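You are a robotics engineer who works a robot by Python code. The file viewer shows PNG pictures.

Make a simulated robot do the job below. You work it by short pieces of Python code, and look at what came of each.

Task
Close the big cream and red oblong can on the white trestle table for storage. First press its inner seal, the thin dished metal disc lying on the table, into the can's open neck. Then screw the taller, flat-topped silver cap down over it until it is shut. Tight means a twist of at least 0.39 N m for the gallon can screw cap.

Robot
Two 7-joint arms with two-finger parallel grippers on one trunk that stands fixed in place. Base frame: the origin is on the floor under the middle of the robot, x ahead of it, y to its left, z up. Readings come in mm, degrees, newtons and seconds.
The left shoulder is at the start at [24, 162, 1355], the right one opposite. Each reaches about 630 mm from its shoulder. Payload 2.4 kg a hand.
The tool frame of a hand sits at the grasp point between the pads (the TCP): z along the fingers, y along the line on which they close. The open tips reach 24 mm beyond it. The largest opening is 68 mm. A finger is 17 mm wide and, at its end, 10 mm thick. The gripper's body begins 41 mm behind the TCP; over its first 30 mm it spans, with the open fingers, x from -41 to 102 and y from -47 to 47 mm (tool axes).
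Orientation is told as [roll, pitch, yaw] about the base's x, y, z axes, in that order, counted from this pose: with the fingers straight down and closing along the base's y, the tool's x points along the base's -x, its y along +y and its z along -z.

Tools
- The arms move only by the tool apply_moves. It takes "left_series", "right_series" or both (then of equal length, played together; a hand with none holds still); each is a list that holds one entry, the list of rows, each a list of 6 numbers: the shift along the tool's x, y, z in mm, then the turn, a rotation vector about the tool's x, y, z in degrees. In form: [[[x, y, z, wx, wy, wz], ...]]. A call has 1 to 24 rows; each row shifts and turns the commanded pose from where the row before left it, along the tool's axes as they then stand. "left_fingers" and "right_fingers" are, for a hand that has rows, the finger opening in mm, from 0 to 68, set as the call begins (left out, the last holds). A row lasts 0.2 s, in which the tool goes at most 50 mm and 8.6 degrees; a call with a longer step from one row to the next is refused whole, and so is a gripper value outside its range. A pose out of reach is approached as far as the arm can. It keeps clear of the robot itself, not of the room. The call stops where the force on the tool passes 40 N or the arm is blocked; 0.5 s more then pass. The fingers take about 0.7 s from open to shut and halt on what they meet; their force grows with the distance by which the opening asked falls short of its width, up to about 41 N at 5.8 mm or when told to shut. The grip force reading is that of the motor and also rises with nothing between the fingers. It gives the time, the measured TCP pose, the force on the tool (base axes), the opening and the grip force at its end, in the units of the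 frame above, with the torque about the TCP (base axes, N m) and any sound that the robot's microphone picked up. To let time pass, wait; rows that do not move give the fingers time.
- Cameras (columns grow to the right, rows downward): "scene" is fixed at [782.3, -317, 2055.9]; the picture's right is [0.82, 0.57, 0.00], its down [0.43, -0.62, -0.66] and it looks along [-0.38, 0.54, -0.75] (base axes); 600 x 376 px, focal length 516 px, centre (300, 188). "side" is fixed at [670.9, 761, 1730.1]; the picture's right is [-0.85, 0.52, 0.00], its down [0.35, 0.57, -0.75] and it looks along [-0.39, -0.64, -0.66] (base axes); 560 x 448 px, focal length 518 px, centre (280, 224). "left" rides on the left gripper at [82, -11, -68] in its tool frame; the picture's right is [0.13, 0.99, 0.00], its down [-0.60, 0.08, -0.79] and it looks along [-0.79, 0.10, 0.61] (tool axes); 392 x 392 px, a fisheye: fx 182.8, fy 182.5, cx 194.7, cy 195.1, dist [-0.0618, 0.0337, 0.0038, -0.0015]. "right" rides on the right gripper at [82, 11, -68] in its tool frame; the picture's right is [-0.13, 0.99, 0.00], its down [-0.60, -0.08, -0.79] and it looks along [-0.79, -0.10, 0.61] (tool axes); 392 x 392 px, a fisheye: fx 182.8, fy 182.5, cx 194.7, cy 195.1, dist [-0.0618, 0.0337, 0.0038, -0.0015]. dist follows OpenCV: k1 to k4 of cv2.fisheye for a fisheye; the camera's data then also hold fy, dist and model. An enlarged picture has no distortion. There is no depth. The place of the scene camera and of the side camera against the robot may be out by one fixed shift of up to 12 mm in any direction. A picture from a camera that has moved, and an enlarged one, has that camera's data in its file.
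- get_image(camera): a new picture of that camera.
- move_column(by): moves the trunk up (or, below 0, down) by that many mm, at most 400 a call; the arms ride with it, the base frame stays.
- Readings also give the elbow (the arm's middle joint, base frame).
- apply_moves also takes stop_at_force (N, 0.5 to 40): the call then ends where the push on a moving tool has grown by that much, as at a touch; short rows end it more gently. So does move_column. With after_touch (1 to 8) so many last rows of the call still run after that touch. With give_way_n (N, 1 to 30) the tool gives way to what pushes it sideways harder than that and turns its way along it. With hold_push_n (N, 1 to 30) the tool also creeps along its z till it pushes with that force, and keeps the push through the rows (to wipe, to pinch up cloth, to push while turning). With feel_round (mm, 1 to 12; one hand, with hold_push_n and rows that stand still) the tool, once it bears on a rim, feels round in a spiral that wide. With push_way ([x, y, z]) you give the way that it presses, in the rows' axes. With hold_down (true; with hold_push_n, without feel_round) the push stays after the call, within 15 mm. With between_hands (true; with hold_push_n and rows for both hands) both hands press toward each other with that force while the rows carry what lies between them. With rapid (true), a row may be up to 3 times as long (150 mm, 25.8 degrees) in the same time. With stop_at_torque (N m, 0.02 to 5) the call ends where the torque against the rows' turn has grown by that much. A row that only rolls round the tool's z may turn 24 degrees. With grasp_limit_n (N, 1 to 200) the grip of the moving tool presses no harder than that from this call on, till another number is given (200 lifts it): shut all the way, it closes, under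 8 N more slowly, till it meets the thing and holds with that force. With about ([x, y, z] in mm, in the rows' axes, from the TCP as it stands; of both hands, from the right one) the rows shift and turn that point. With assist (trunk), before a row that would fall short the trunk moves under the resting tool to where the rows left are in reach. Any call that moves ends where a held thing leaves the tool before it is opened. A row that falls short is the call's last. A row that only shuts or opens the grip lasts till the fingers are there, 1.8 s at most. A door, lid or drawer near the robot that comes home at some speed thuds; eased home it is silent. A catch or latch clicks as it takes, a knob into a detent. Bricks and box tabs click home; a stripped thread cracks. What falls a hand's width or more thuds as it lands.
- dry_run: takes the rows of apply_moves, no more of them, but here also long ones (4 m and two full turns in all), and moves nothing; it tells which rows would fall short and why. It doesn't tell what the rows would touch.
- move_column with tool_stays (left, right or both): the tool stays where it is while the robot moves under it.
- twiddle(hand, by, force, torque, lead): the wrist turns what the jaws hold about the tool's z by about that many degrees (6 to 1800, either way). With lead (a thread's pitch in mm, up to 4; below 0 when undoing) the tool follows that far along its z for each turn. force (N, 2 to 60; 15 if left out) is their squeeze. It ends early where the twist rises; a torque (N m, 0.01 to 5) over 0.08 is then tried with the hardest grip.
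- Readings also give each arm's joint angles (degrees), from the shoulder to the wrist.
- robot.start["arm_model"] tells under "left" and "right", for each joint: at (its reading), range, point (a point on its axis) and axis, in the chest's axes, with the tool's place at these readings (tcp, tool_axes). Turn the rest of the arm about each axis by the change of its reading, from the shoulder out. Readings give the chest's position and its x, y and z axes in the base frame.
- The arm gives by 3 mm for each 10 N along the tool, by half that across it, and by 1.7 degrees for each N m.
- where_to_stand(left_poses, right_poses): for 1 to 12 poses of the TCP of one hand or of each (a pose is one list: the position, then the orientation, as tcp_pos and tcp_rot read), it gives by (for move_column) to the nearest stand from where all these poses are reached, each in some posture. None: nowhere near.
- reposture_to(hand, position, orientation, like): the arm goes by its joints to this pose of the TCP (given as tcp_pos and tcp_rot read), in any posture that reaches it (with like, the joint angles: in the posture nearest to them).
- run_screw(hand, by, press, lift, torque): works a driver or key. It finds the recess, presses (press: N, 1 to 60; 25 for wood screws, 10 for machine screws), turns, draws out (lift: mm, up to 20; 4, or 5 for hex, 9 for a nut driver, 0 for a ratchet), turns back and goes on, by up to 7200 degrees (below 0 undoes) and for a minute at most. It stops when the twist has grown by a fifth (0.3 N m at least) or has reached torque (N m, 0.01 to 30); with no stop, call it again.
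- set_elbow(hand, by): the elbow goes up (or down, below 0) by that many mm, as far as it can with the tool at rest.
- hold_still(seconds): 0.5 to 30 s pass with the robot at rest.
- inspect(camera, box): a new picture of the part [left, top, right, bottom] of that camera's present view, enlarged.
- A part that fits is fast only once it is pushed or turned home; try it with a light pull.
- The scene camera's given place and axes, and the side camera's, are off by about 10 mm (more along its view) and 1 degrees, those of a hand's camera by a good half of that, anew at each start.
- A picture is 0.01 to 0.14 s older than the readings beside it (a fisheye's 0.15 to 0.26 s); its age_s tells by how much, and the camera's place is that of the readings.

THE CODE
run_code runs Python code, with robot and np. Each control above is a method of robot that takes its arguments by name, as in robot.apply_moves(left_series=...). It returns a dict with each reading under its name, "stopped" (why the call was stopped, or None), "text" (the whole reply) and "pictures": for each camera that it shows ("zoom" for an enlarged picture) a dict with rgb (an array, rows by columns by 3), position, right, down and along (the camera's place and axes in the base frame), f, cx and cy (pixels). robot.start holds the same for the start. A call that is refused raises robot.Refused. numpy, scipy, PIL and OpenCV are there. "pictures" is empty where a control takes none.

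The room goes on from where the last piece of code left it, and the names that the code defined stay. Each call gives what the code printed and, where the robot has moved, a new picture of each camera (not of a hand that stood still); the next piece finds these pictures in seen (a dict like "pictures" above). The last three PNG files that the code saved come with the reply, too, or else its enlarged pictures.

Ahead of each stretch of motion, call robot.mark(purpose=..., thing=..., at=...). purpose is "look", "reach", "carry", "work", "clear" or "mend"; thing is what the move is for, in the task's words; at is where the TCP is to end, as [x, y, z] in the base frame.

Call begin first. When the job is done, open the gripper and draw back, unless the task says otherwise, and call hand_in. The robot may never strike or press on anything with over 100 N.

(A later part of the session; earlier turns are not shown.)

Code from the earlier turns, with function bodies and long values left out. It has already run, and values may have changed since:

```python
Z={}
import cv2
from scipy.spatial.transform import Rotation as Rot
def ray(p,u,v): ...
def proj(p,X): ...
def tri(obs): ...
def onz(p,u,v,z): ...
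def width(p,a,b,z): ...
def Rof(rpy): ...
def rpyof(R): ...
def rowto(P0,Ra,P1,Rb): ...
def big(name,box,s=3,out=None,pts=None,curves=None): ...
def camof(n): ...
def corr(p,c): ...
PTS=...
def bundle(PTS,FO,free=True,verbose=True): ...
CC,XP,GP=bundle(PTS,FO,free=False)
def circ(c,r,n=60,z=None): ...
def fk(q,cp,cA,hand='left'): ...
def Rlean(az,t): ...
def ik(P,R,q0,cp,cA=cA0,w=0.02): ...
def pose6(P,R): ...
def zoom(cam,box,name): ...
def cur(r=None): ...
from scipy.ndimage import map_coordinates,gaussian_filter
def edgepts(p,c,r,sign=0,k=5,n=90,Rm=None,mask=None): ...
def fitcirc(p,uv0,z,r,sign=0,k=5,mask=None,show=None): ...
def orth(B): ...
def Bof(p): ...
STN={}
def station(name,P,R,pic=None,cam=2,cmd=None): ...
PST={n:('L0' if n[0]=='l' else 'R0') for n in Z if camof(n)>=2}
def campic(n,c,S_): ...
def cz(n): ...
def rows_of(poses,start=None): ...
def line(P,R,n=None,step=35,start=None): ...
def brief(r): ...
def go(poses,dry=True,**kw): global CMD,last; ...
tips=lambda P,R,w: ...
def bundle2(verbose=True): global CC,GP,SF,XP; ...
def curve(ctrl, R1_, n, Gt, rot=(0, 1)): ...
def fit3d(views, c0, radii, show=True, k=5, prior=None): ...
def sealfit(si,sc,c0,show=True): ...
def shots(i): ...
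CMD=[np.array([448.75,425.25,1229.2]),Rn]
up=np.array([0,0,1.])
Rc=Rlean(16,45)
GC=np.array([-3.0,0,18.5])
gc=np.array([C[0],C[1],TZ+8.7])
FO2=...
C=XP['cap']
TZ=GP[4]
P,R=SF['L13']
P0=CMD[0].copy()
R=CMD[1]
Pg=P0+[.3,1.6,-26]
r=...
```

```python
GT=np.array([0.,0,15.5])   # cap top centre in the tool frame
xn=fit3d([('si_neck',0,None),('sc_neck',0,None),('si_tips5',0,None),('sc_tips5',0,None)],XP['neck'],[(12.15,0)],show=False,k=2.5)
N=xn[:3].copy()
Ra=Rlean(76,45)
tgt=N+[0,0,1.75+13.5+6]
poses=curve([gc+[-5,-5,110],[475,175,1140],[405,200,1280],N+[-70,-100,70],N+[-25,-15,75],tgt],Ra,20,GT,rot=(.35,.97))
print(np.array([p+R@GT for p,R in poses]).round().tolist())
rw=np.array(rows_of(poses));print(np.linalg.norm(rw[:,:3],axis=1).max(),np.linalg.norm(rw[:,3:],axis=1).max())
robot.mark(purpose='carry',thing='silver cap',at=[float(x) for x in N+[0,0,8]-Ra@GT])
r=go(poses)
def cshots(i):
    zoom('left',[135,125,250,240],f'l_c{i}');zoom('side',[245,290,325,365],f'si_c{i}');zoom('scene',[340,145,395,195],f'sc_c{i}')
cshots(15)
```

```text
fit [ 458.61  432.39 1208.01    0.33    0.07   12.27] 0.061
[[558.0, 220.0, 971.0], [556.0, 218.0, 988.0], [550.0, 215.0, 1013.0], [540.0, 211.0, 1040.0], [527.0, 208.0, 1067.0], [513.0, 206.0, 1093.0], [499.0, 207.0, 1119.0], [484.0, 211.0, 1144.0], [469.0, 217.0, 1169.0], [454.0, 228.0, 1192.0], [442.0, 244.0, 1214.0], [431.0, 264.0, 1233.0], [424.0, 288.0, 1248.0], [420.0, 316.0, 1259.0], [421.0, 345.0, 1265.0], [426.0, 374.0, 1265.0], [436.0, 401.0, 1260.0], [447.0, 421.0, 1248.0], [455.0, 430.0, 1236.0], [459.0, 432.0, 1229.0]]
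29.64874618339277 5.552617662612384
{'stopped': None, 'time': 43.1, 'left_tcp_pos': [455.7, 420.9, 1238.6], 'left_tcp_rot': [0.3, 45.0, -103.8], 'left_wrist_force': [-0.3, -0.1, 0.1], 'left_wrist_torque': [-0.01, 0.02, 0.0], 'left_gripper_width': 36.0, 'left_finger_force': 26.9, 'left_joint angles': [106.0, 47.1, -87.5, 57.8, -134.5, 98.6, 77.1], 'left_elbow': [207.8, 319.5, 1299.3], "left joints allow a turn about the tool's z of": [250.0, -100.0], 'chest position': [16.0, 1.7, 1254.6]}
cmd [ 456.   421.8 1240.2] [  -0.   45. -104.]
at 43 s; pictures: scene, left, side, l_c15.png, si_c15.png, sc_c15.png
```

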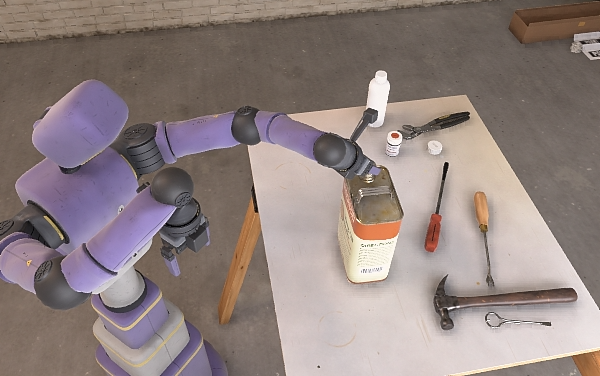

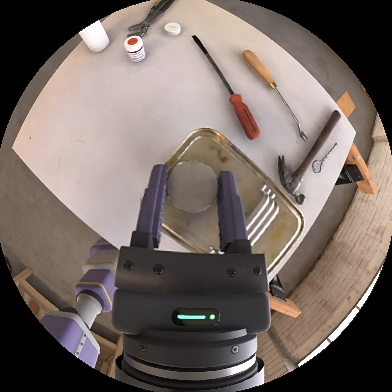

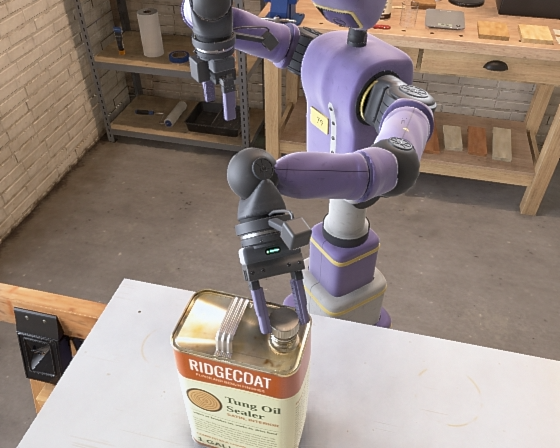

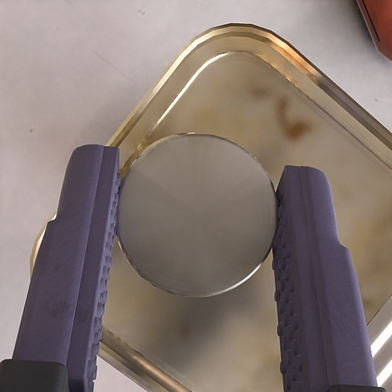

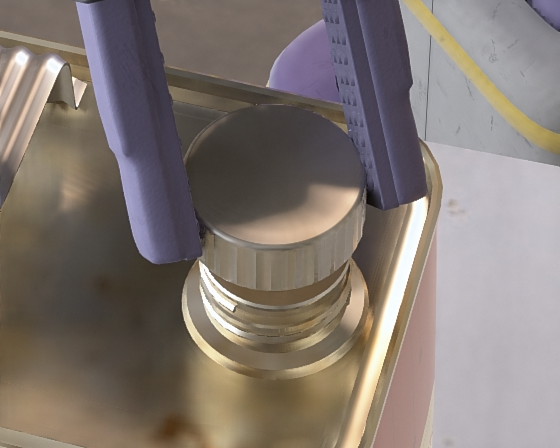

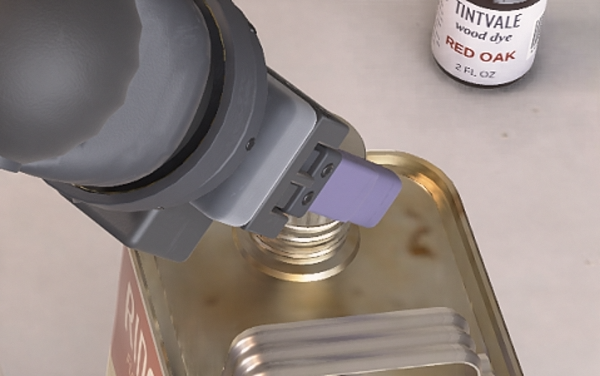

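```python
station('L15',*cur(),seen['left']);PST['l_c15']='L15'
zoom('left',[115,25,155,65],'l_dye15');PST['l_dye15']='L15'
print(proj(cz('l_dye15'),XP['dye']))
for n in ['si_c15','sc_c15']:
    t=proj(cz(n),tips(*STN['L15'],36.7));print(n,t.round(1).tolist())
P,R=STN['L15'];c=P+R@GT;print(c,c-N)
xc=fit3d([('si_c15',0,lambda u,v:(v<170 and 200<u<340)),('si_c15',1,lambda u,v:v>240 and 215<u<340),('sc_c15',0,lambda u,v:u>352 and 128<v<152)],c,[(18.2,-.3),(18.5,-13.5)],k=7,show=False)
big('si_c15',[150,80,430,340],3,pts=proj(cz('si_c15'),tips(P,R,36.7)),curves=[proj(cz('si_c15'),circ(c,18.2)),proj(cz('si_c15'),circ(c-[0,0,13.5],18.5))])
big('sc_c15',[250,100,430,260],4,pts=proj(cz('sc_c15'),tips(P,R,36.7)),curves=[proj(cz('sc_c15'),circ(c,18.2)),proj(cz('sc_c15'),circ(c-[0,0,13.5],18.5))])
```

```text
[[196.4470381  186.93438222]]
si_c15 [[382.7, 210.1], [363.0, 202.2], [201.7, 255.6], [186.2, 246.4]]
sc_c15 [[289.0, 98.4], [259.2, 142.0], [381.4, 167.2], [350.8, 211.3]]
[ 458.51576674  431.80399101 1227.76661156] [-0.09048326 -0.58132608 19.75746454]
fit [ 457.4   432.35 1228.52  -13.34  -13.04   17.57   19.7 ] 0.073
at 43 s; pictures: l_dye15.png, si_c15_big.png, sc_c15_big.png
```

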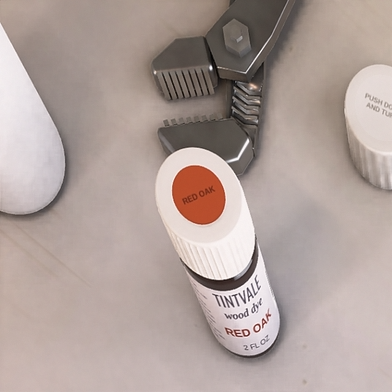

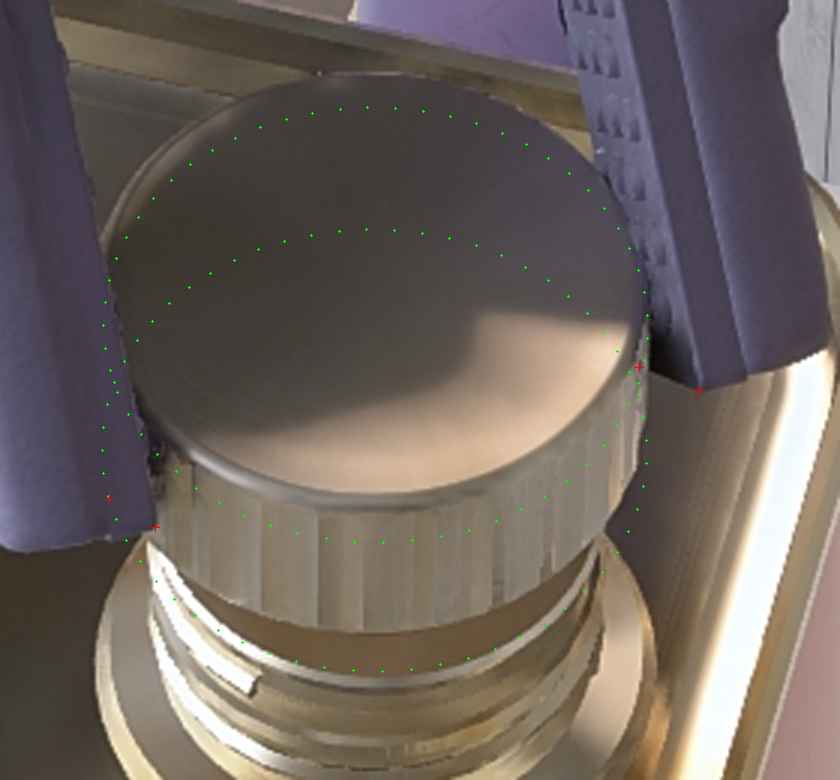

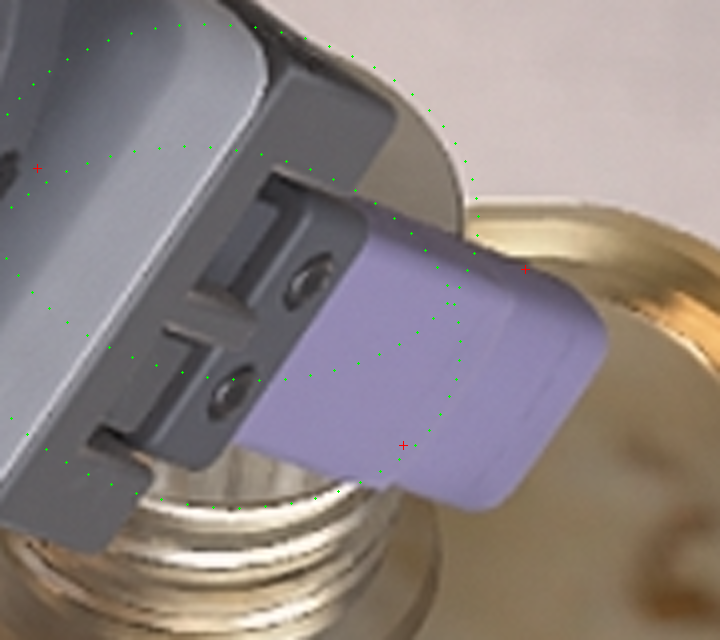

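```python
c0=tri([(cz('si_c15'),275.5,173.5),(cz('l_c15'),197.5,215.5)]);print(c0,c0[0]-N)
xc=fit3d([('si_c15',0,lambda u,v:(v<170 and 200<u<340)),('si_c15',1,lambda u,v:v>240 and 215<u<340),('sc_c15',0,lambda u,v:u>345 and 122<v<155),('l_c15',0,lambda u,v:abs(v-215)>35)],c0[0],[(18.1,-.5),(18.4,-13.5)],k=3,show=True)
P,R=STN['L15'];print(xc[:3]-N,R.T@(xc[:3]-P))
```

```text
(array([ 457.8,  430.5, 1230.2]), [0.1, 0.1]) [-0.80625    -1.88531709 22.19085298]
fit [ 457.82  430.02 1229.4    -0.41   -1.47   18.45   18.57] 0.063
[-0.78753357 -2.3699905  21.39125556] [-0.19028558 -0.23658227 12.99754263]
at 43 s; pictures: g_si_c15.png, g_sc_c15.png, g_l_c15.png
```

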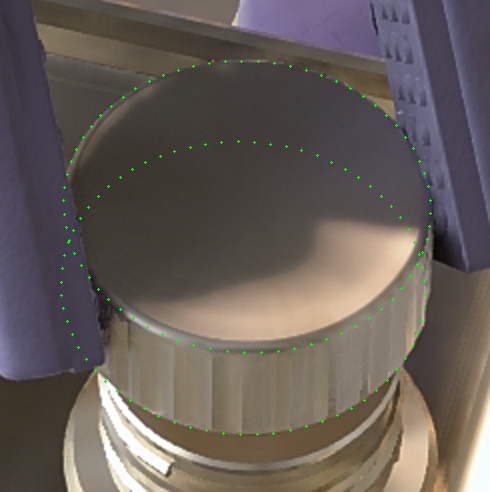

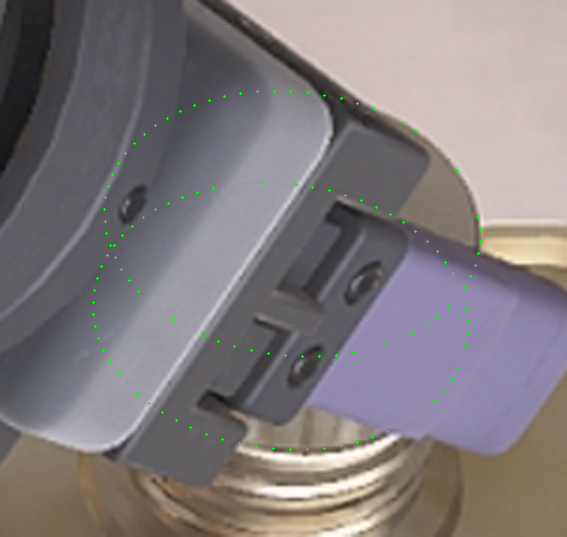

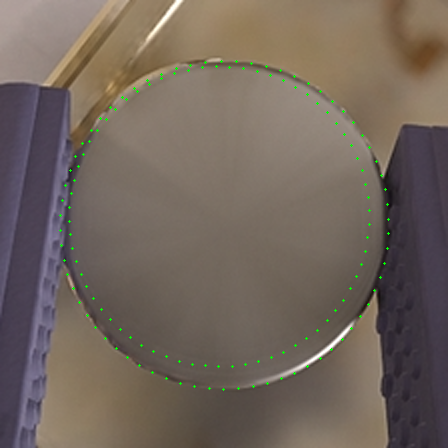

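```python
GT=np.array([-.1,0,13.1])
g0=CMD[0]+CMD[1]@GT
R=Rot.from_rotvec(np.radians([.2,.7,0])).as_matrix()@CMD[1]
sh=np.array([.45,1.7,0])
poses=[(g0+sh*.5-1*up-R@GT,R),(g0+sh-2.5*up-R@GT,R),(g0+sh-4*up-R@GT,R)]+[(g0+sh-z*up-R@GT,R) for z in np.arange(5.2,20,.9)]
r=go(poses,stop_at_force=5)
CMD=[np.array([*poses[-1][0][:2],r['left_tcp_pos'][2] if r['stopped'] else poses[-1][0][2]]),R]
cshots(16)
def capfit(i,show=False,sc=None):
    s=f'L{i}';station(s,*cur(),Z[f'l_c{i}']);PST[f'l_c{i}']=s
    P,R=STN[s];c=P+R@GT
    return c
c=capfit(16);print(c-N)
```

```text
{'stopped': "stopped in row 15 (left hand): the force on the tool changed by as much as was asked; the commanded pose now lies on the row's line, as far along as the tool got", 'time': 46.5, 'left_tcp_pos': [456.6, 424.4, 1225.5], 'left_tcp_rot': [-0.1, 44.8, -104.0], 'left_wrist_force': [-1.0, 0.1, -0.3], 'left_wrist_torque': [-0.03, -0.26, 0.0], 'left_gripper_width': 36.0, 'left_finger_force': 26.6, 'left_joint angles': [104.4, 47.1, -87.7, 56.8, -134.6, 97.0, 77.4], 'left_elbow': [204.3, 320.4, 1301.2], "left joints allow a turn about the tool's z of": [250.0, -100.0], 'chest position': [15.5, 2.1, 1254.6], 'stopped in row 15 (left hand)': "the force on the tool changed by as much as was asked; the commanded pose now lies on the row's line, as far along as the tool got"}
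cmd [ 456.6  424.4 1225.5] [  -0.1   44.8 -104. ]
[0.37026644 0.89570491 8.92306812]
at 47 s; pictures: scene, left, side, l_c16.png, si_c16.png, sc_c16.png
```

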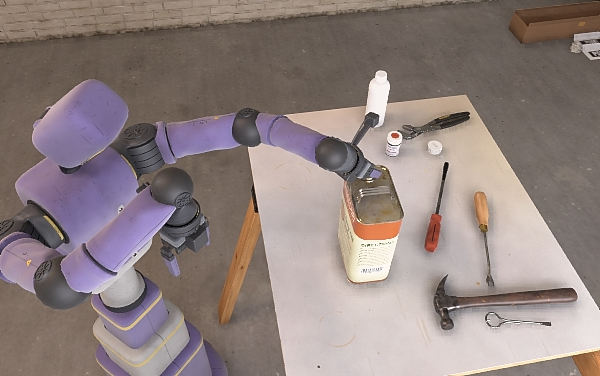

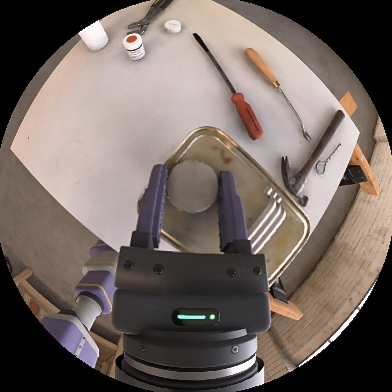

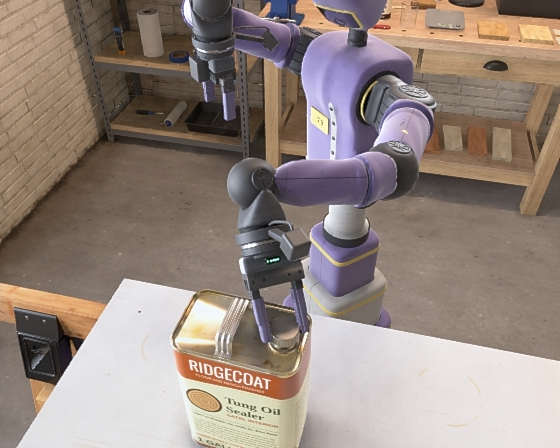

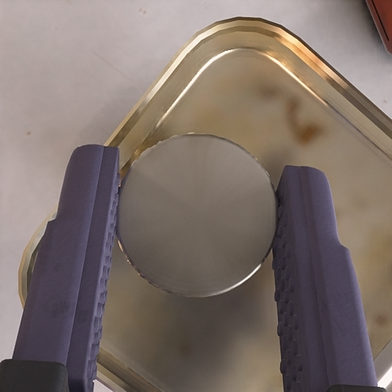

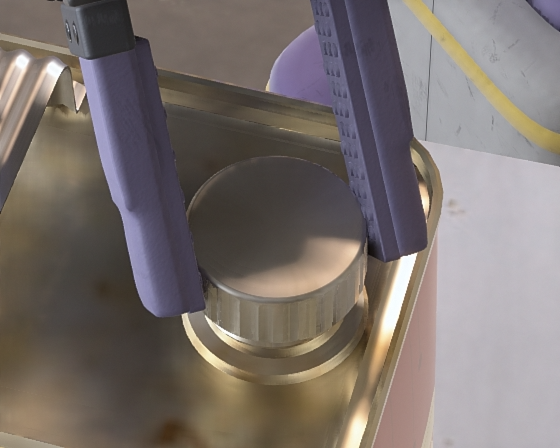

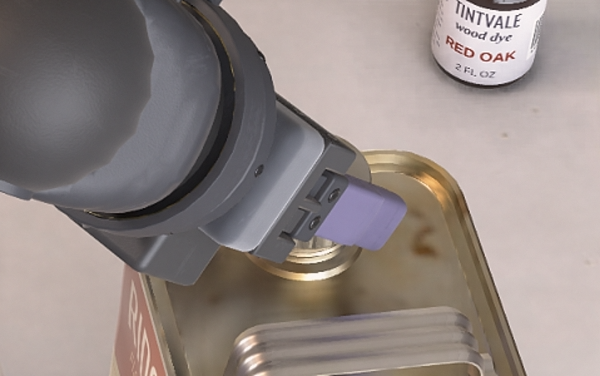

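```python
def shift(a,b,box):
    A=cv2.cvtColor(Z[a]['rgb'],cv2.COLOR_RGB2GRAY).astype(np.float32);B=cv2.cvtColor(Z[b]['rgb'],cv2.COLOR_RGB2GRAY).astype(np.float32)
    hp=lambda I:gaussian_filter(I,1)-gaussian_filter(I,5)
    A,B=hp(A),hp(B);m=12
    t=A[box[1]:box[3],box[0]:box[2]];s=B[box[1]-m:box[3]+m,box[0]-m:box[2]+m]
    c=cv2.matchTemplate(s,t,cv2.TM_CCOEFF_NORMED);c2=cv2.resize(c,None,fx=8,fy=8,interpolation=cv2.INTER_CUBIC)
    j,i=np.unravel_index(c2.argmax(),c2.shape);return round((i+.5)/8-.5-m,1),round((j+.5)/8-.5-m,1),round(float(c.max()),2)
print(shift('si_c15','si_c16',[15,35,90,115]),shift('si_c15','si_c16',[200,355,345,390]),shift('si_c15','si_c16',[440,190,475,225]))
print(shift('sc_c15','sc_c16',[405,150,490,290]),shift('sc_c15','sc_c16',[230,300,490,360]),shift('sc_c15','sc_c16',[430,15,545,90]))
c0=np.array(N+[0,.5,9])
xc=fit3d([('si_c16',0,lambda u,v:(v<222 and 200<u<345)),('si_c16',1,lambda u,v:v>295 and 218<u<345),('l_c16',0,lambda u,v:abs(v-215)>35)],c0,[(18.45,-.5),(18.55,-13.5)],k=4,show=True)
print(xc[:3]-N)
zoom('scene',[325,160,415,295],'sc_can16')
```

```text
(np.float64(0.3), np.float64(3.4), 0.83) (np.float64(-0.6), np.float64(5.3), 0.96) (np.float64(0.8), np.float64(0.3), 0.98)
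(np.float64(3.7), np.float64(-0.6), 0.97) (np.float64(2.4), np.float64(-1.1), 0.93) (np.float64(-0.1), np.float64(0.1), 1.0)
fit [ 458.63  433.22 1217.36    0.32   -2.99   18.4    19.26] 0.087
[0.02003901 0.83394946 9.35202728]
at 47 s; pictures: g_si_c16.png, g_l_c16.png, sc_can16.png
```

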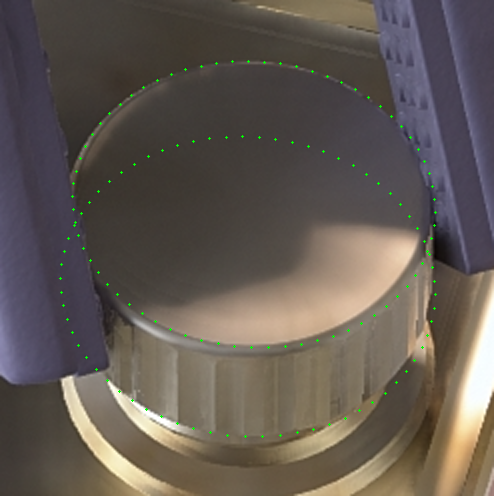

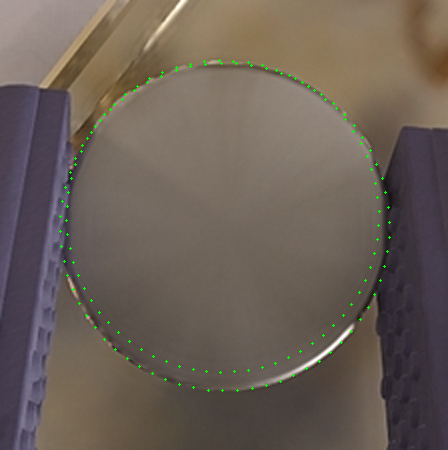

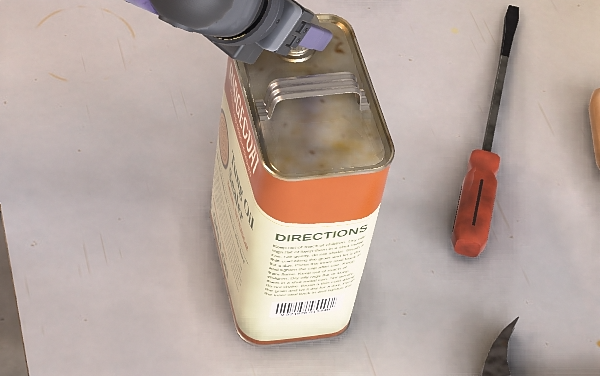

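```python
A=N+[-.3,-.1,0]
def capz(): return (CMD[0]+CMD[1]@GT)[2]
def arc(a0,a1,z0,z1,n,A0=None,ease=2.5):
    v=np.minimum(1,np.minimum(np.arange(1,n+1)/ease,np.arange(n,0,-1)/ease));s=np.cumsum(v)/v.sum();out=[]
    for t in s:
        R=Rlean(a0+(a1-a0)*t,45);g=np.array([A[0],A[1],z0+(z1-z0)*t]);out.append((g-R@GT,R))
    return out
z=capz();print(z-N[2])
poses=arc(76,-14,z-2.2,z-3.8,13)
robot.mark(purpose='work',thing='silver cap',at=[float(x) for x in poses[-1][0]])
r=go(poses,stop_at_torque=0.5)
cshots(17);print(capfit(17)-N)
print(shift('si_c15','si_c17',[15,35,90,115]),shift('sc_c15','sc_c17',[405,150,490,290]),shift('sc_c15','sc_c17',[230,300,490,360]))
```

```text
8.161761830438763
{'stopped': None, 'time': 49.6, 'left_tcp_pos': [451.3, 436.2, 1225.8], 'left_tcp_rot': [0.3, 45.5, 166.2], 'left_wrist_force': [2.5, -1.5, 4.8], 'left_wrist_torque': [-0.02, 0.02, 0.02], 'left_gripper_width': 36.0, 'left_finger_force': 26.8, 'left_joint angles': [98.3, 69.2, -72.0, 54.3, -79.5, 70.5, -30.8], 'left_elbow': [136.1, 380.0, 1276.4], "left joints allow a turn about the tool's z of": [140.0, -200.0], 'chest position': [15.5, 1.6, 1254.7]}
cmd [ 449.4  434.5 1221.7] [  0.  45. 166.]
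[1.22967453 0.9937355  8.74053269]
(np.float64(1.4), np.float64(4.4), 0.89) (np.float64(1.8), np.float64(-1.7), 0.75) (np.float64(3.4), np.float64(-2.4), 0.81)
at 50 s; pictures: scene, left, side, l_c17.png, si_c17.png, sc_c17.png
```

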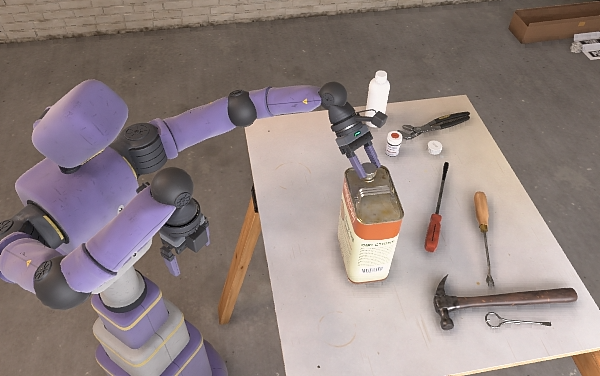

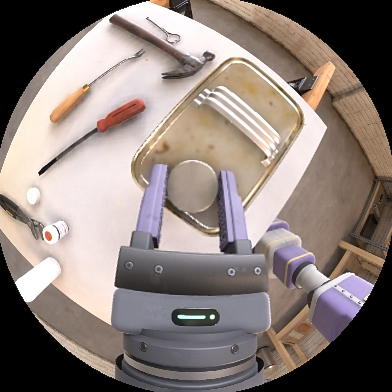

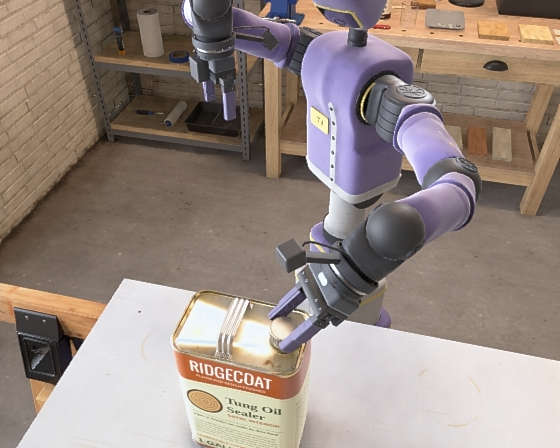

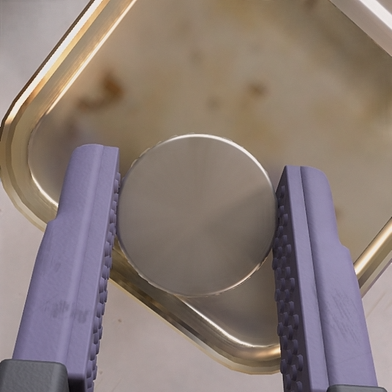

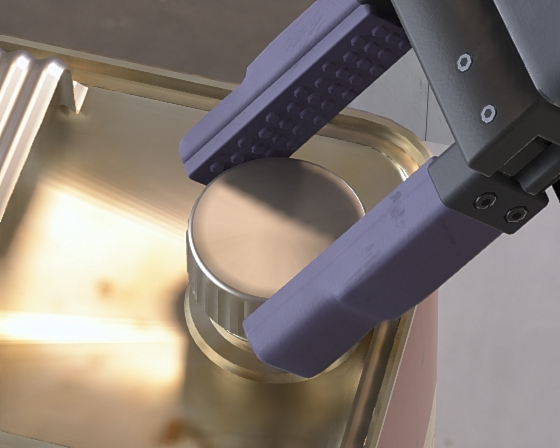

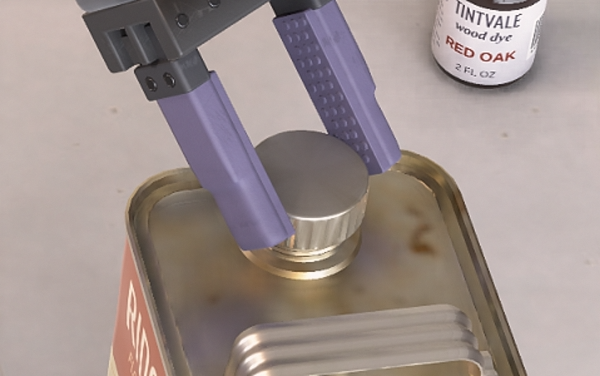

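```python
def capmeas(i,c0,show=False):
    si,sc=f'si_c{i}',f'sc_c{i}';a=proj(cz(si),c0)[0];b=proj(cz(sc),c0)[0]
    return fit3d([(si,0,lambda u,v:v<a[1]-12 and u<a[0]+80),(sc,0,lambda u,v:v<b[1]-5 and u>b[0]-45),(sc,1,lambda u,v:v>b[1]+38 and u>b[0]-15),(si,1,lambda u,v:v>a[1]+70 and u<a[0]-40)],c0,[(18.4,-.5),(18.5,-13.5)],k=3.5,show=show)
c0=tri([(cz('si_c17'),277,227),(cz('sc_c17'),310,175)]);print(c0[0]-N,c0[1])
x=capmeas(17,c0[0],True);print(x[:3]-N)
```

```text
[0.79375    1.01468291 8.59085298] [0.4, 0.4]
fit [ 458.68  433.07 1216.65    1.04    0.56   18.07   18.82] 0.08
[0.07216075 0.68759916 8.64190823]
at 50 s; pictures: g_si_c17.png, g_sc_c17.png
```

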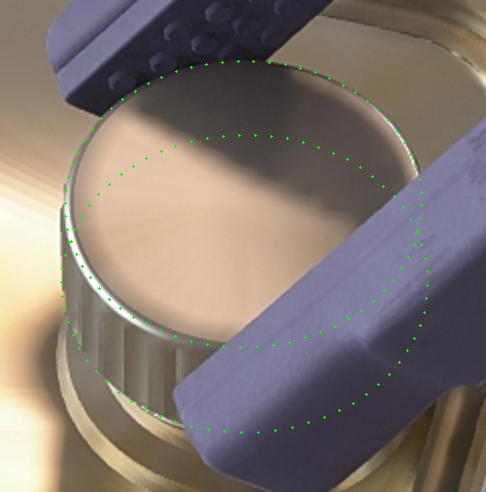

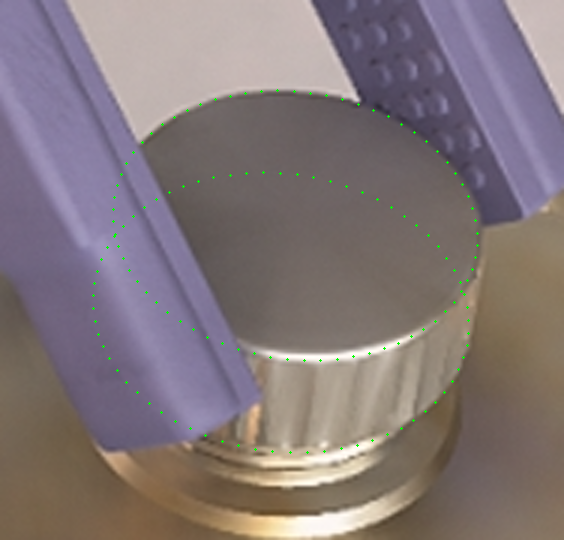

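```python
A=N+[.7,.9,0]
def zread():
    P,R=cur();return (P+R@GT)[2]
def restroke(a_now,a0=76,a1=-14,push=3.5,tq=.5,grip=30):
    zc=zread()+.2
    R=Rlean(a_now,45);g=np.array([A[0],A[1],zc]);P=g-R@GT
    poses=[((CMD[0]+P)/2,R),(P,R)]+arc(a_now,a0,zc,zc,13)
    robot.mark(purpose='reach',thing='silver cap',at=[float(x) for x in poses[-1][0]])
    r=go(poses,left_fingers=47)
    if r is None or r['stopped']: return r
    poses=arc(a0,a1,zc-push,zc-push-1,13)
    robot.mark(purpose='work',thing='silver cap',at=[float(x) for x in poses[-1][0]])
    r=go([(CMD[0],CMD[1])],left_fingers=0,grasp_limit_n=grip,dry=False)
    if not 34<r['left_gripper_width']<38: return r
    return go(poses,stop_at_torque=tq)
def brief(r):
    print({k.replace('left_',''):r[k] for k in r if k in('stopped','time','left_tcp_pos','left_tcp_rot','left_wrist_force','left_mean force','left_wrist_torque','left_gripper_width','left_finger_force','left_joint angles','heard')})
r=restroke(-14)
cshots(18);c=capfit(18);print(c-N)
x=capmeas(18,np.array([x[0],x[1],c[2]]));print(x[:3]-N)
print(shift('si_c17','si_c18',[15,35,90,115]),shift('sc_c17','sc_c18',[405,150,490,290]),shift('sc_c17','sc_c18',[230,300,490,360]),'cap',shift('si_c17','si_c18',[180,150,300,330]),shift('sc_c17','sc_c18',[270,125,370,250]))
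```

```text
{'stopped': None, 'time': 53.0, 'tcp_pos': [458.9, 425.5, 1229.6], 'tcp_rot': [-0.1, 44.9, -104.1], 'wrist_force': [-0.1, 1.0, -0.3], 'wrist_torque': [-0.01, -0.01, 0.0], 'gripper_width': 46.8, 'finger_force': 0.0, 'joint angles': [105.5, 46.8, -89.1, 56.0, -133.6, 96.4, 77.2]}
cmd [ 457.1  424.4 1226.1] [   0.   45. -104.]
{'stopped': None, 'time': 54.3, 'tcp_pos': [457.3, 426.2, 1229.6], 'tcp_rot': [0.1, 44.9, -103.6], 'wrist_force': [-2.5, 2.3, 0.6], 'mean force': [-1.5, 1.05, 0.36], 'wrist_torque': [0.01, -0.04, 0.02], 'gripper_width': 35.9, 'finger_force': 24.5, 'joint angles': [105.5, 46.6, -89.1, 55.9, -133.7, 96.5, 77.5]}
cmd [ 457.1  424.4 1226.1] [   0.   45. -104.]
{'stopped': None, 'time': 57.2, 'tcp_pos': [452.0, 435.6, 1227.4], 'tcp_rot': [0.1, 45.7, 166.3], 'wrist_force': [4.3, 1.2, 10.4], 'wrist_torque': [0.13, -0.15, 0.03], 'gripper_width': 35.9, 'finger_force': 24.5, 'joint angles': [99.5, 68.9, -73.2, 53.7, -79.3, 70.3, -30.7]}
cmd [ 450.4  435.5 1221.6] [  0.  45. 166.]
[ 2.06611749  0.94800233 10.75002245]
fit [ 460.14  432.9  1220.29    2.47   12.02   16.68   19.76] 0.252
[ 1.53513664  0.51554608 12.28009576]
(np.float64(-0.6), np.float64(1.3), 0.98) (np.float64(2.6), np.float64(0.4), 0.97) (np.float64(1.4), np.float64(0.1), 0.97) cap (np.float64(-1.6), np.float64(5.7), 0.6) (np.float64(5.6), np.float64(1.7), 0.67)
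at 57 s; pictures: scene, side, l_c18.png, si_c18.png, sc_c18.png
```

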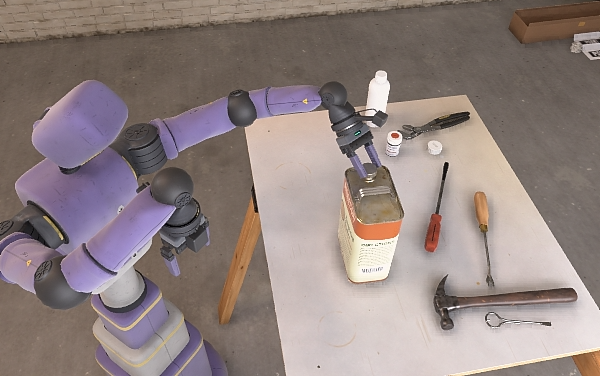

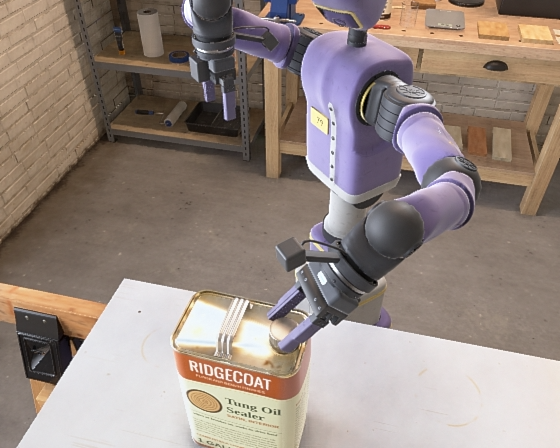

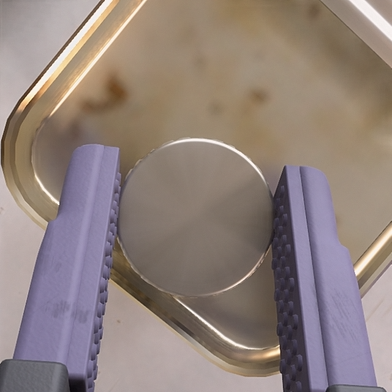

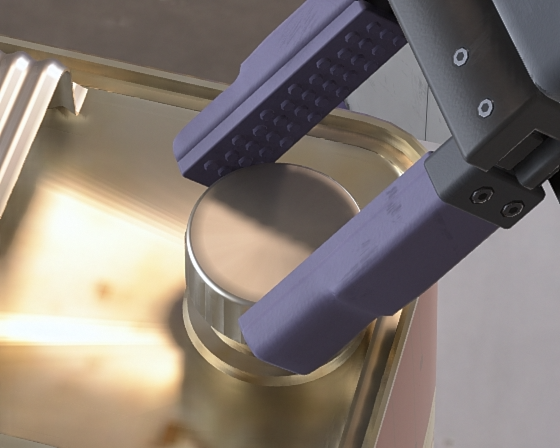

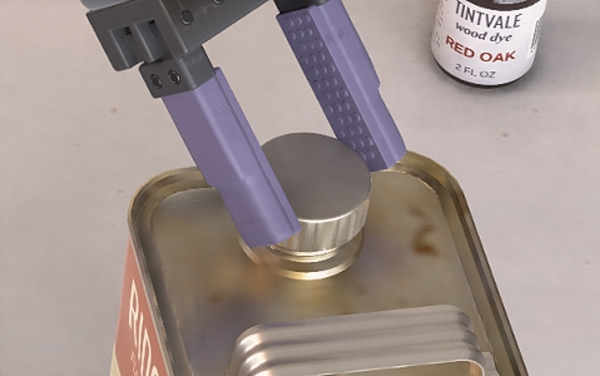

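```python
c0=tri([(cz('si_c18'),275.5,232.5),(cz('sc_c18'),312.5,177)]);print(c0[0]-N,c0[1])
x=capmeas(18,c0[0],True);print(x[:3]-N)
for i,uv in ((17,(197.5,215.5)),(18,(196,218))):
    print(fitcirc(cz(f'l_c{i}'),uv,N[2]+7.5,18.3,k=4,mask=lambda u,v:abs(v-215)>35))
```

```text
[1.39375    1.41468291 7.69085298] [0.5, 0.5]
fit [ 459.14  433.59 1215.84    0.72   -0.8    18.08   18.84] 0.084
[0.53148724 1.2083028  7.82744563]
(array([ 459.68738863,  433.52197367, 1215.50914702]), np.float64(18.52197023217872), array([197.11048507, 216.94179166]), np.float64(0.07745693424054778))
(array([ 459.88761297,  433.79065095, 1215.50914702]), np.float64(18.390975935152486), array([195.49282317, 219.21972886]), np.float64(0.09234669977561794))
at 57 s; pictures: g_si_c18.png, g_sc_c18.png
```

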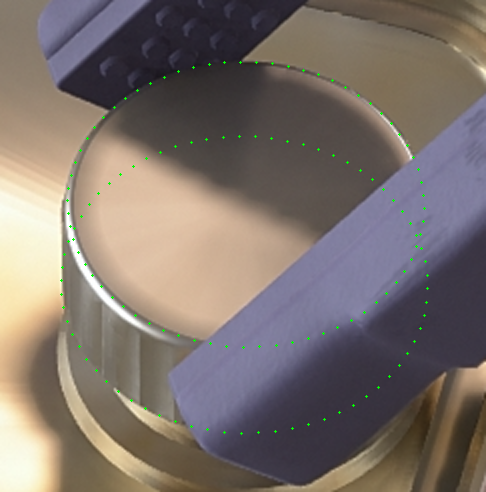

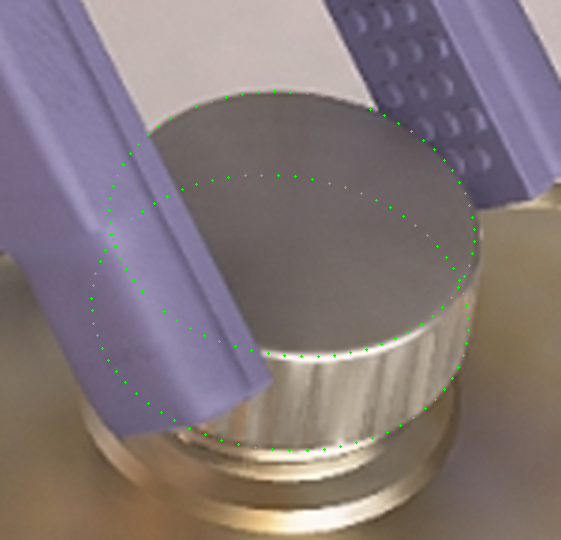

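```python
CMD[0]=CMD[0]+[.9,.9,2.4]
A=N+[1.0,1.2,0]
def restroke(a_now,zc,a0=78,a1=-21,push=3.2,tq=.5,grip=30):
    R=Rlean(a_now,45);g=np.array([A[0],A[1],zread()]);P=g-R@GT
    poses=[((CMD[0]+P)/2,R),(P,R)]+arc(a_now,a0,g[2],zc,14)
    robot.mark(purpose='reach',thing='silver cap',at=[float(x) for x in poses[-1][0]])
    r=go(poses,left_fingers=47)
    if r is None or r['stopped']: return r
    poses=arc(a0,a1,zc-push,zc-push-.9,14)
    robot.mark(purpose='work',thing='silver cap',at=[float(x) for x in poses[-1][0]])
    r=go([(CMD[0],CMD[1])],left_fingers=0,grasp_limit_n=grip,dry=False)
    if not 33.5<r['left_gripper_width']<38: return r
    return go(poses,stop_at_torque=tq)
r=restroke(-14,N[2]+7.3,grip=200)
cshots(19);c=capfit(19);print(c-N)
print(shift('si_c18','si_c19',[15,35,90,115]),shift('sc_c18','sc_c19',[405,150,490,290]),shift('sc_c18','sc_c19',[230,300,490,360]))
x=capmeas(19,x[:3]-[0,0,.85]);print(x[:3]-N)
```

```text
{'stopped': None, 'time': 60.9, 'tcp_pos': [456.1, 422.3, 1225.2], 'tcp_rot': [0.2, 45.0, -101.6], 'wrist_force': [0.6, -0.1, -0.5], 'wrist_torque': [0.0, 0.02, 0.01], 'gripper_width': 47.0, 'finger_force': 0.2, 'joint angles': [104.7, 46.3, -88.8, 55.8, -134.3, 97.6, 79.4]}
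cmd [ 457.7  424.6 1224.6] [   0.   45. -102.]
{'stopped': None, 'time': 61.6, 'tcp_pos': [456.5, 422.1, 1225.4], 'tcp_rot': [0.1, 44.9, -101.7], 'wrist_force': [-0.6, -0.7, 0.1], 'mean force': [0.37, -0.23, -0.07], 'wrist_torque': [0.0, 0.03, -0.02], 'gripper_width': 36.0, 'finger_force': 40.8, 'joint angles': [104.7, 46.1, -88.8, 55.4, -134.2, 97.6, 79.2]}
cmd [ 457.7  424.6 1224.6] [   0.   45. -102.]
{'stopped': None, 'time': 64.7, 'tcp_pos': [448.8, 438.0, 1224.2], 'tcp_rot': [-0.1, 45.3, 159.3], 'wrist_force': [-4.0, 0.3, 6.2], 'wrist_torque': [-0.13, -0.04, -0.01], 'gripper_width': 36.0, 'finger_force': 41.0, 'joint angles': [99.6, 64.5, -71.5, 42.7, -75.8, 75.6, -43.6]}
cmd [ 451.   436.9 1220.5] [  0.  45. 159.]
[-0.88056232  1.75349997  7.58957714]
(np.float64(0.4), np.float64(0.6), 0.99) (np.float64(0.4), np.float64(-0.4), 0.98) (np.float64(0.6), np.float64(-0.4), 0.97)
fit [ 459.34  433.96 1214.82    0.23    0.09   18.05   18.81] 0.098
[0.7313535  1.57426882 6.80943954]
at 65 s; pictures: scene, left, side, l_c19.png, si_c19.png, sc_c19.png
```

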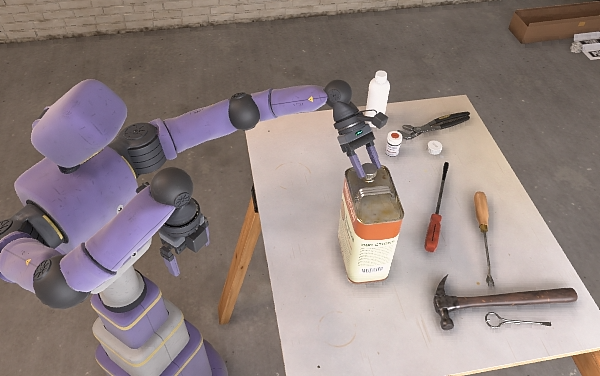

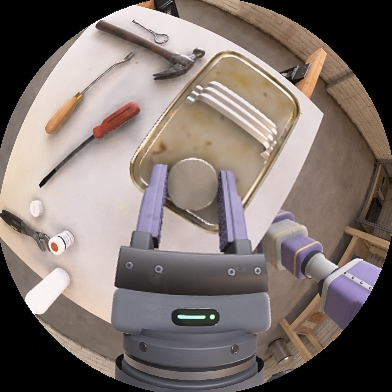

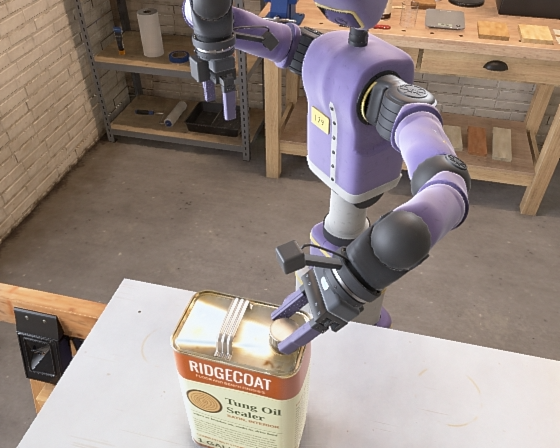

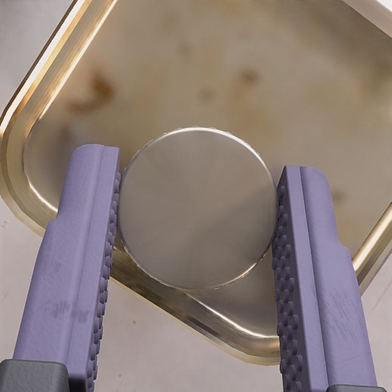

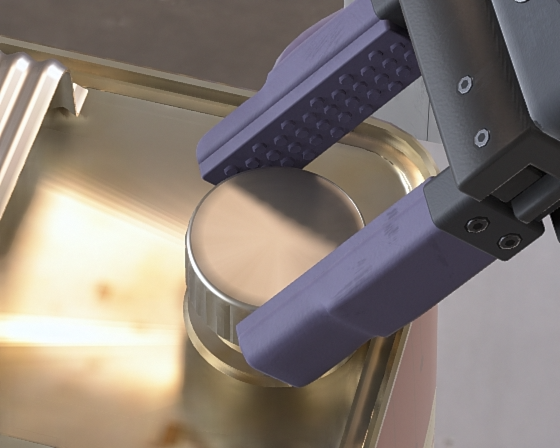

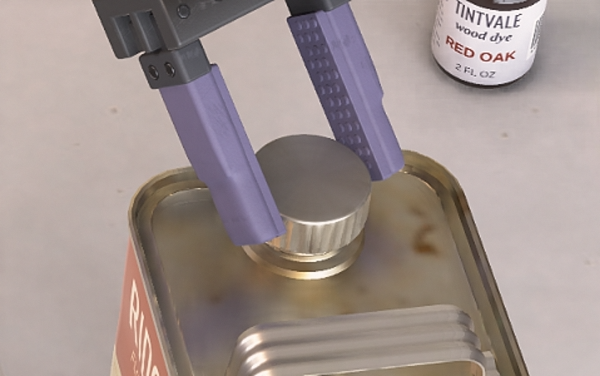

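```python
CMD[0]=CMD[0]+[-.9,-1.5,.4]
A=N+[.5,1.2,0]
def turn(deg,dz0,dz1,n,ease=2.5):
    v=np.minimum(1,np.minimum(np.arange(1,n+1)/ease,np.arange(n,0,-1)/ease));s=np.cumsum(v)/v.sum();out=[]
    g=CMD[0]+CMD[1]@GH
    for t in s:
        R=Rot.from_euler('z',-deg*t,degrees=True).as_matrix()@CMD[1];out.append((g-(dz0+(dz1-dz0)*t)*up-R@GH,R))
    return out
def regrip(a_now,zc,a0=78):
    global GH
    R=Rlean(a_now,45);g=np.array([A[0],A[1],zread()]);P=g-R@GT
    n=int(max(4,np.ceil(abs(a0-a_now)/8+1.7)))
    poses=[((CMD[0]+P)/2,R),(P,R)]+arc(a_now,a0,g[2],zc,n)
    robot.mark(purpose='reach',thing='silver cap',at=[float(x) for x in poses[-1][0]])
    r=go(poses,left_fingers=47)
    if r is None or r['stopped']: return False
    Pa=cur()[0];CMD[0]=CMD[0]+.6*(Pa-CMD[0])
    R=Rlean(a0-99,45)
    robot.mark(purpose='work',thing='silver cap',at=[float(x) for x in np.array([A[0],A[1],zc-1])-R@GT])
    r=go([(CMD[0],CMD[1])],left_fingers=0,grasp_limit_n=200,dry=False)
    GH=CMD[1].T@(np.array([A[0],A[1],zc])-(Pa+cur()[0])/2);GH[1]=0;print('GH',GH)
    return 33.5<r['left_gripper_width']<38
def check(i,dz=1.0):
    global x
    cshots(i);c=capfit(i)
    print(shift(f'si_c{i-1}',f'si_c{i}',[15,35,90,115]),shift(f'sc_c{i-1}',f'sc_c{i}',[405,150,490,290]),shift(f'sc_c{i-1}',f'sc_c{i}',[230,300,490,360]))
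    x=capmeas(i,x[:3]-[0,0,dz]);print('cap',x[:3]-N)
if regrip(-21,N[2]+6.5): r=go(turn(99,3.5,4.5,14),stop_at_torque=.5)
check(20)
```

```text
{'stopped': None, 'time': 68.5, 'tcp_pos': [458.3, 425.2, 1223.2], 'tcp_rot': [0.3, 44.9, -101.7], 'wrist_force': [0.0, -0.6, -0.2], 'wrist_torque': [0.02, -0.02, 0.0], 'gripper_width': 46.7, 'finger_force': 0.1, 'joint angles': [104.5, 46.2, -89.1, 54.9, -134.0, 96.7, 79.1]}
cmd [ 457.2  424.6 1223.8] [   0.   45. -102.]
{'stopped': None, 'time': 69.2, 'tcp_pos': [458.1, 425.6, 1223.2], 'tcp_rot': [0.2, 44.8, -101.7], 'wrist_force': [0.9, 2.2, 0.3], 'mean force': [0.37, 0.63, 0.25], 'wrist_torque': [0.04, 0.0, 0.02], 'gripper_width': 35.7, 'finger_force': 41.1, 'joint angles': [104.6, 46.1, -89.1, 55.0, -134.0, 97.0, 79.1]}
cmd [ 457.9  425.  1223.5] [   0.   45. -102.]
GH [-0.35071417  0.         11.94000798]
{'stopped': None, 'time': 72.4, 'tcp_pos': [451.8, 437.3, 1222.5], 'tcp_rot': [0.1, 45.4, 159.2], 'wrist_force': [0.0, 0.6, 9.9], 'wrist_torque': [-0.13, -0.05, 0.04], 'gripper_width': 35.7, 'finger_force': 41.1, 'joint angles': [101.4, 64.2, -76.4, 41.6, -72.4, 74.2, -44.7]}
cmd [ 451.9  435.9 1219. ] [  0.  45. 159.]
(np.float64(-0.2), np.float64(0.4), 1.0) (np.float64(0.4), np.float64(0.4), 0.98) (np.float64(0.3), np.float64(-0.3), 0.99)
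fit [ 459.34  433.81 1213.71    1.08   -0.23   18.16   18.72] 0.091
cap [0.73019616 1.41992961 5.70255235]
at 72 s; pictures: scene, side, l_c20.png, si_c20.png, sc_c20.png
```

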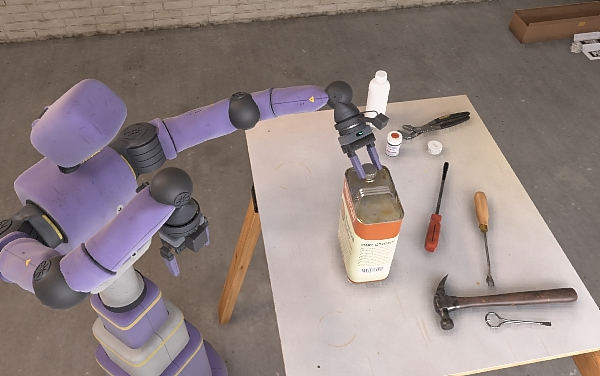

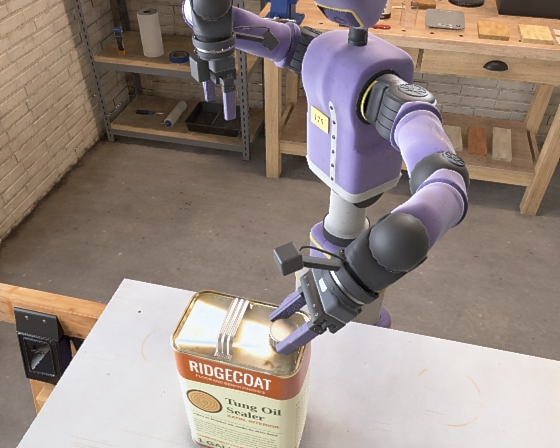

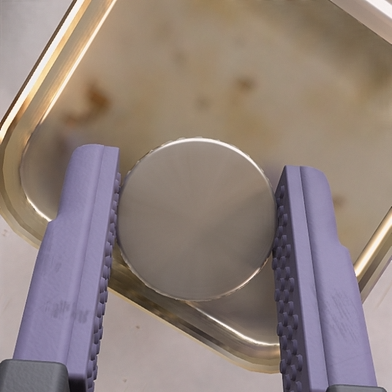

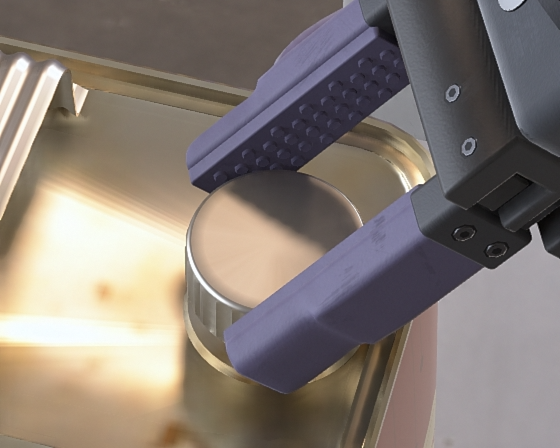

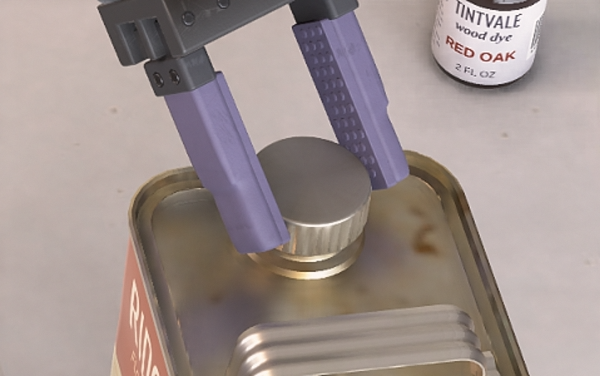

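```python
if regrip(-21,N[2]+5.7): r=go(turn(99,4.5,5.5,17),stop_at_torque=.2)
check(21)
```

```text
{'stopped': None, 'time': 76.4, 'tcp_pos': [457.3, 425.2, 1224.1], 'tcp_rot': [0.1, 44.8, -102.0], 'wrist_force': [-0.4, -1.0, -0.5], 'wrist_torque': [0.0, -0.03, -0.01], 'gripper_width': 46.8, 'finger_force': 0.1, 'joint angles': [105.7, 46.3, -91.5, 55.4, -132.3, 96.4, 79.7]}
cmd [ 457.2  424.6 1223. ] [   0.   45. -102.]
{'stopped': None, 'time': 77.9, 'tcp_pos': [457.4, 425.0, 1224.3], 'tcp_rot': [-0.1, 44.8, -102.1], 'wrist_force': [0.2, -1.5, -0.6], 'mean force': [0.52, -0.8, 0.02], 'wrist_torque': [-0.01, 0.09, -0.03], 'gripper_width': 35.5, 'finger_force': 40.6, 'joint angles': [105.7, 46.4, -91.5, 55.6, -132.3, 96.5, 79.7]}
cmd [ 457.3  425.  1223.7] [   0.   45. -102.]
GH [-1.29104653  0.         13.54526003]
{'stopped': 'stopped in row 11 (left hand): the torque grew by the amount asked; the commanded pose is now the measured one', 'time': 80.5, 'tcp_pos': [450.3, 430.5, 1223.3], 'tcp_rot': [0.3, 45.5, -156.7], 'wrist_force': [0.1, -0.8, 0.2], 'wrist_torque': [-0.06, -0.07, -0.18], 'gripper_width': 35.6, 'finger_force': 40.2, 'joint angles': [103.4, 72.7, -83.6, 80.1, -112.9, 67.6, 32.0]}
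cmd [ 450.3  430.5 1223.3] [   0.3   45.5 -156.7]
(np.float64(-9.6), np.float64(6.4), 0.89) (np.float64(1.3), np.float64(-0.3), 0.74) (np.float64(9.4), np.float64(2.6), 0.62)
fit [ 459.81  434.38 1213.54   -2.36   -0.31   17.99   18.83] 0.108
cap [1.20562614 1.99783772 5.53007741]
at 80 s; pictures: scene, left, side, l_c21.png, si_c21.png, sc_c21.png
```

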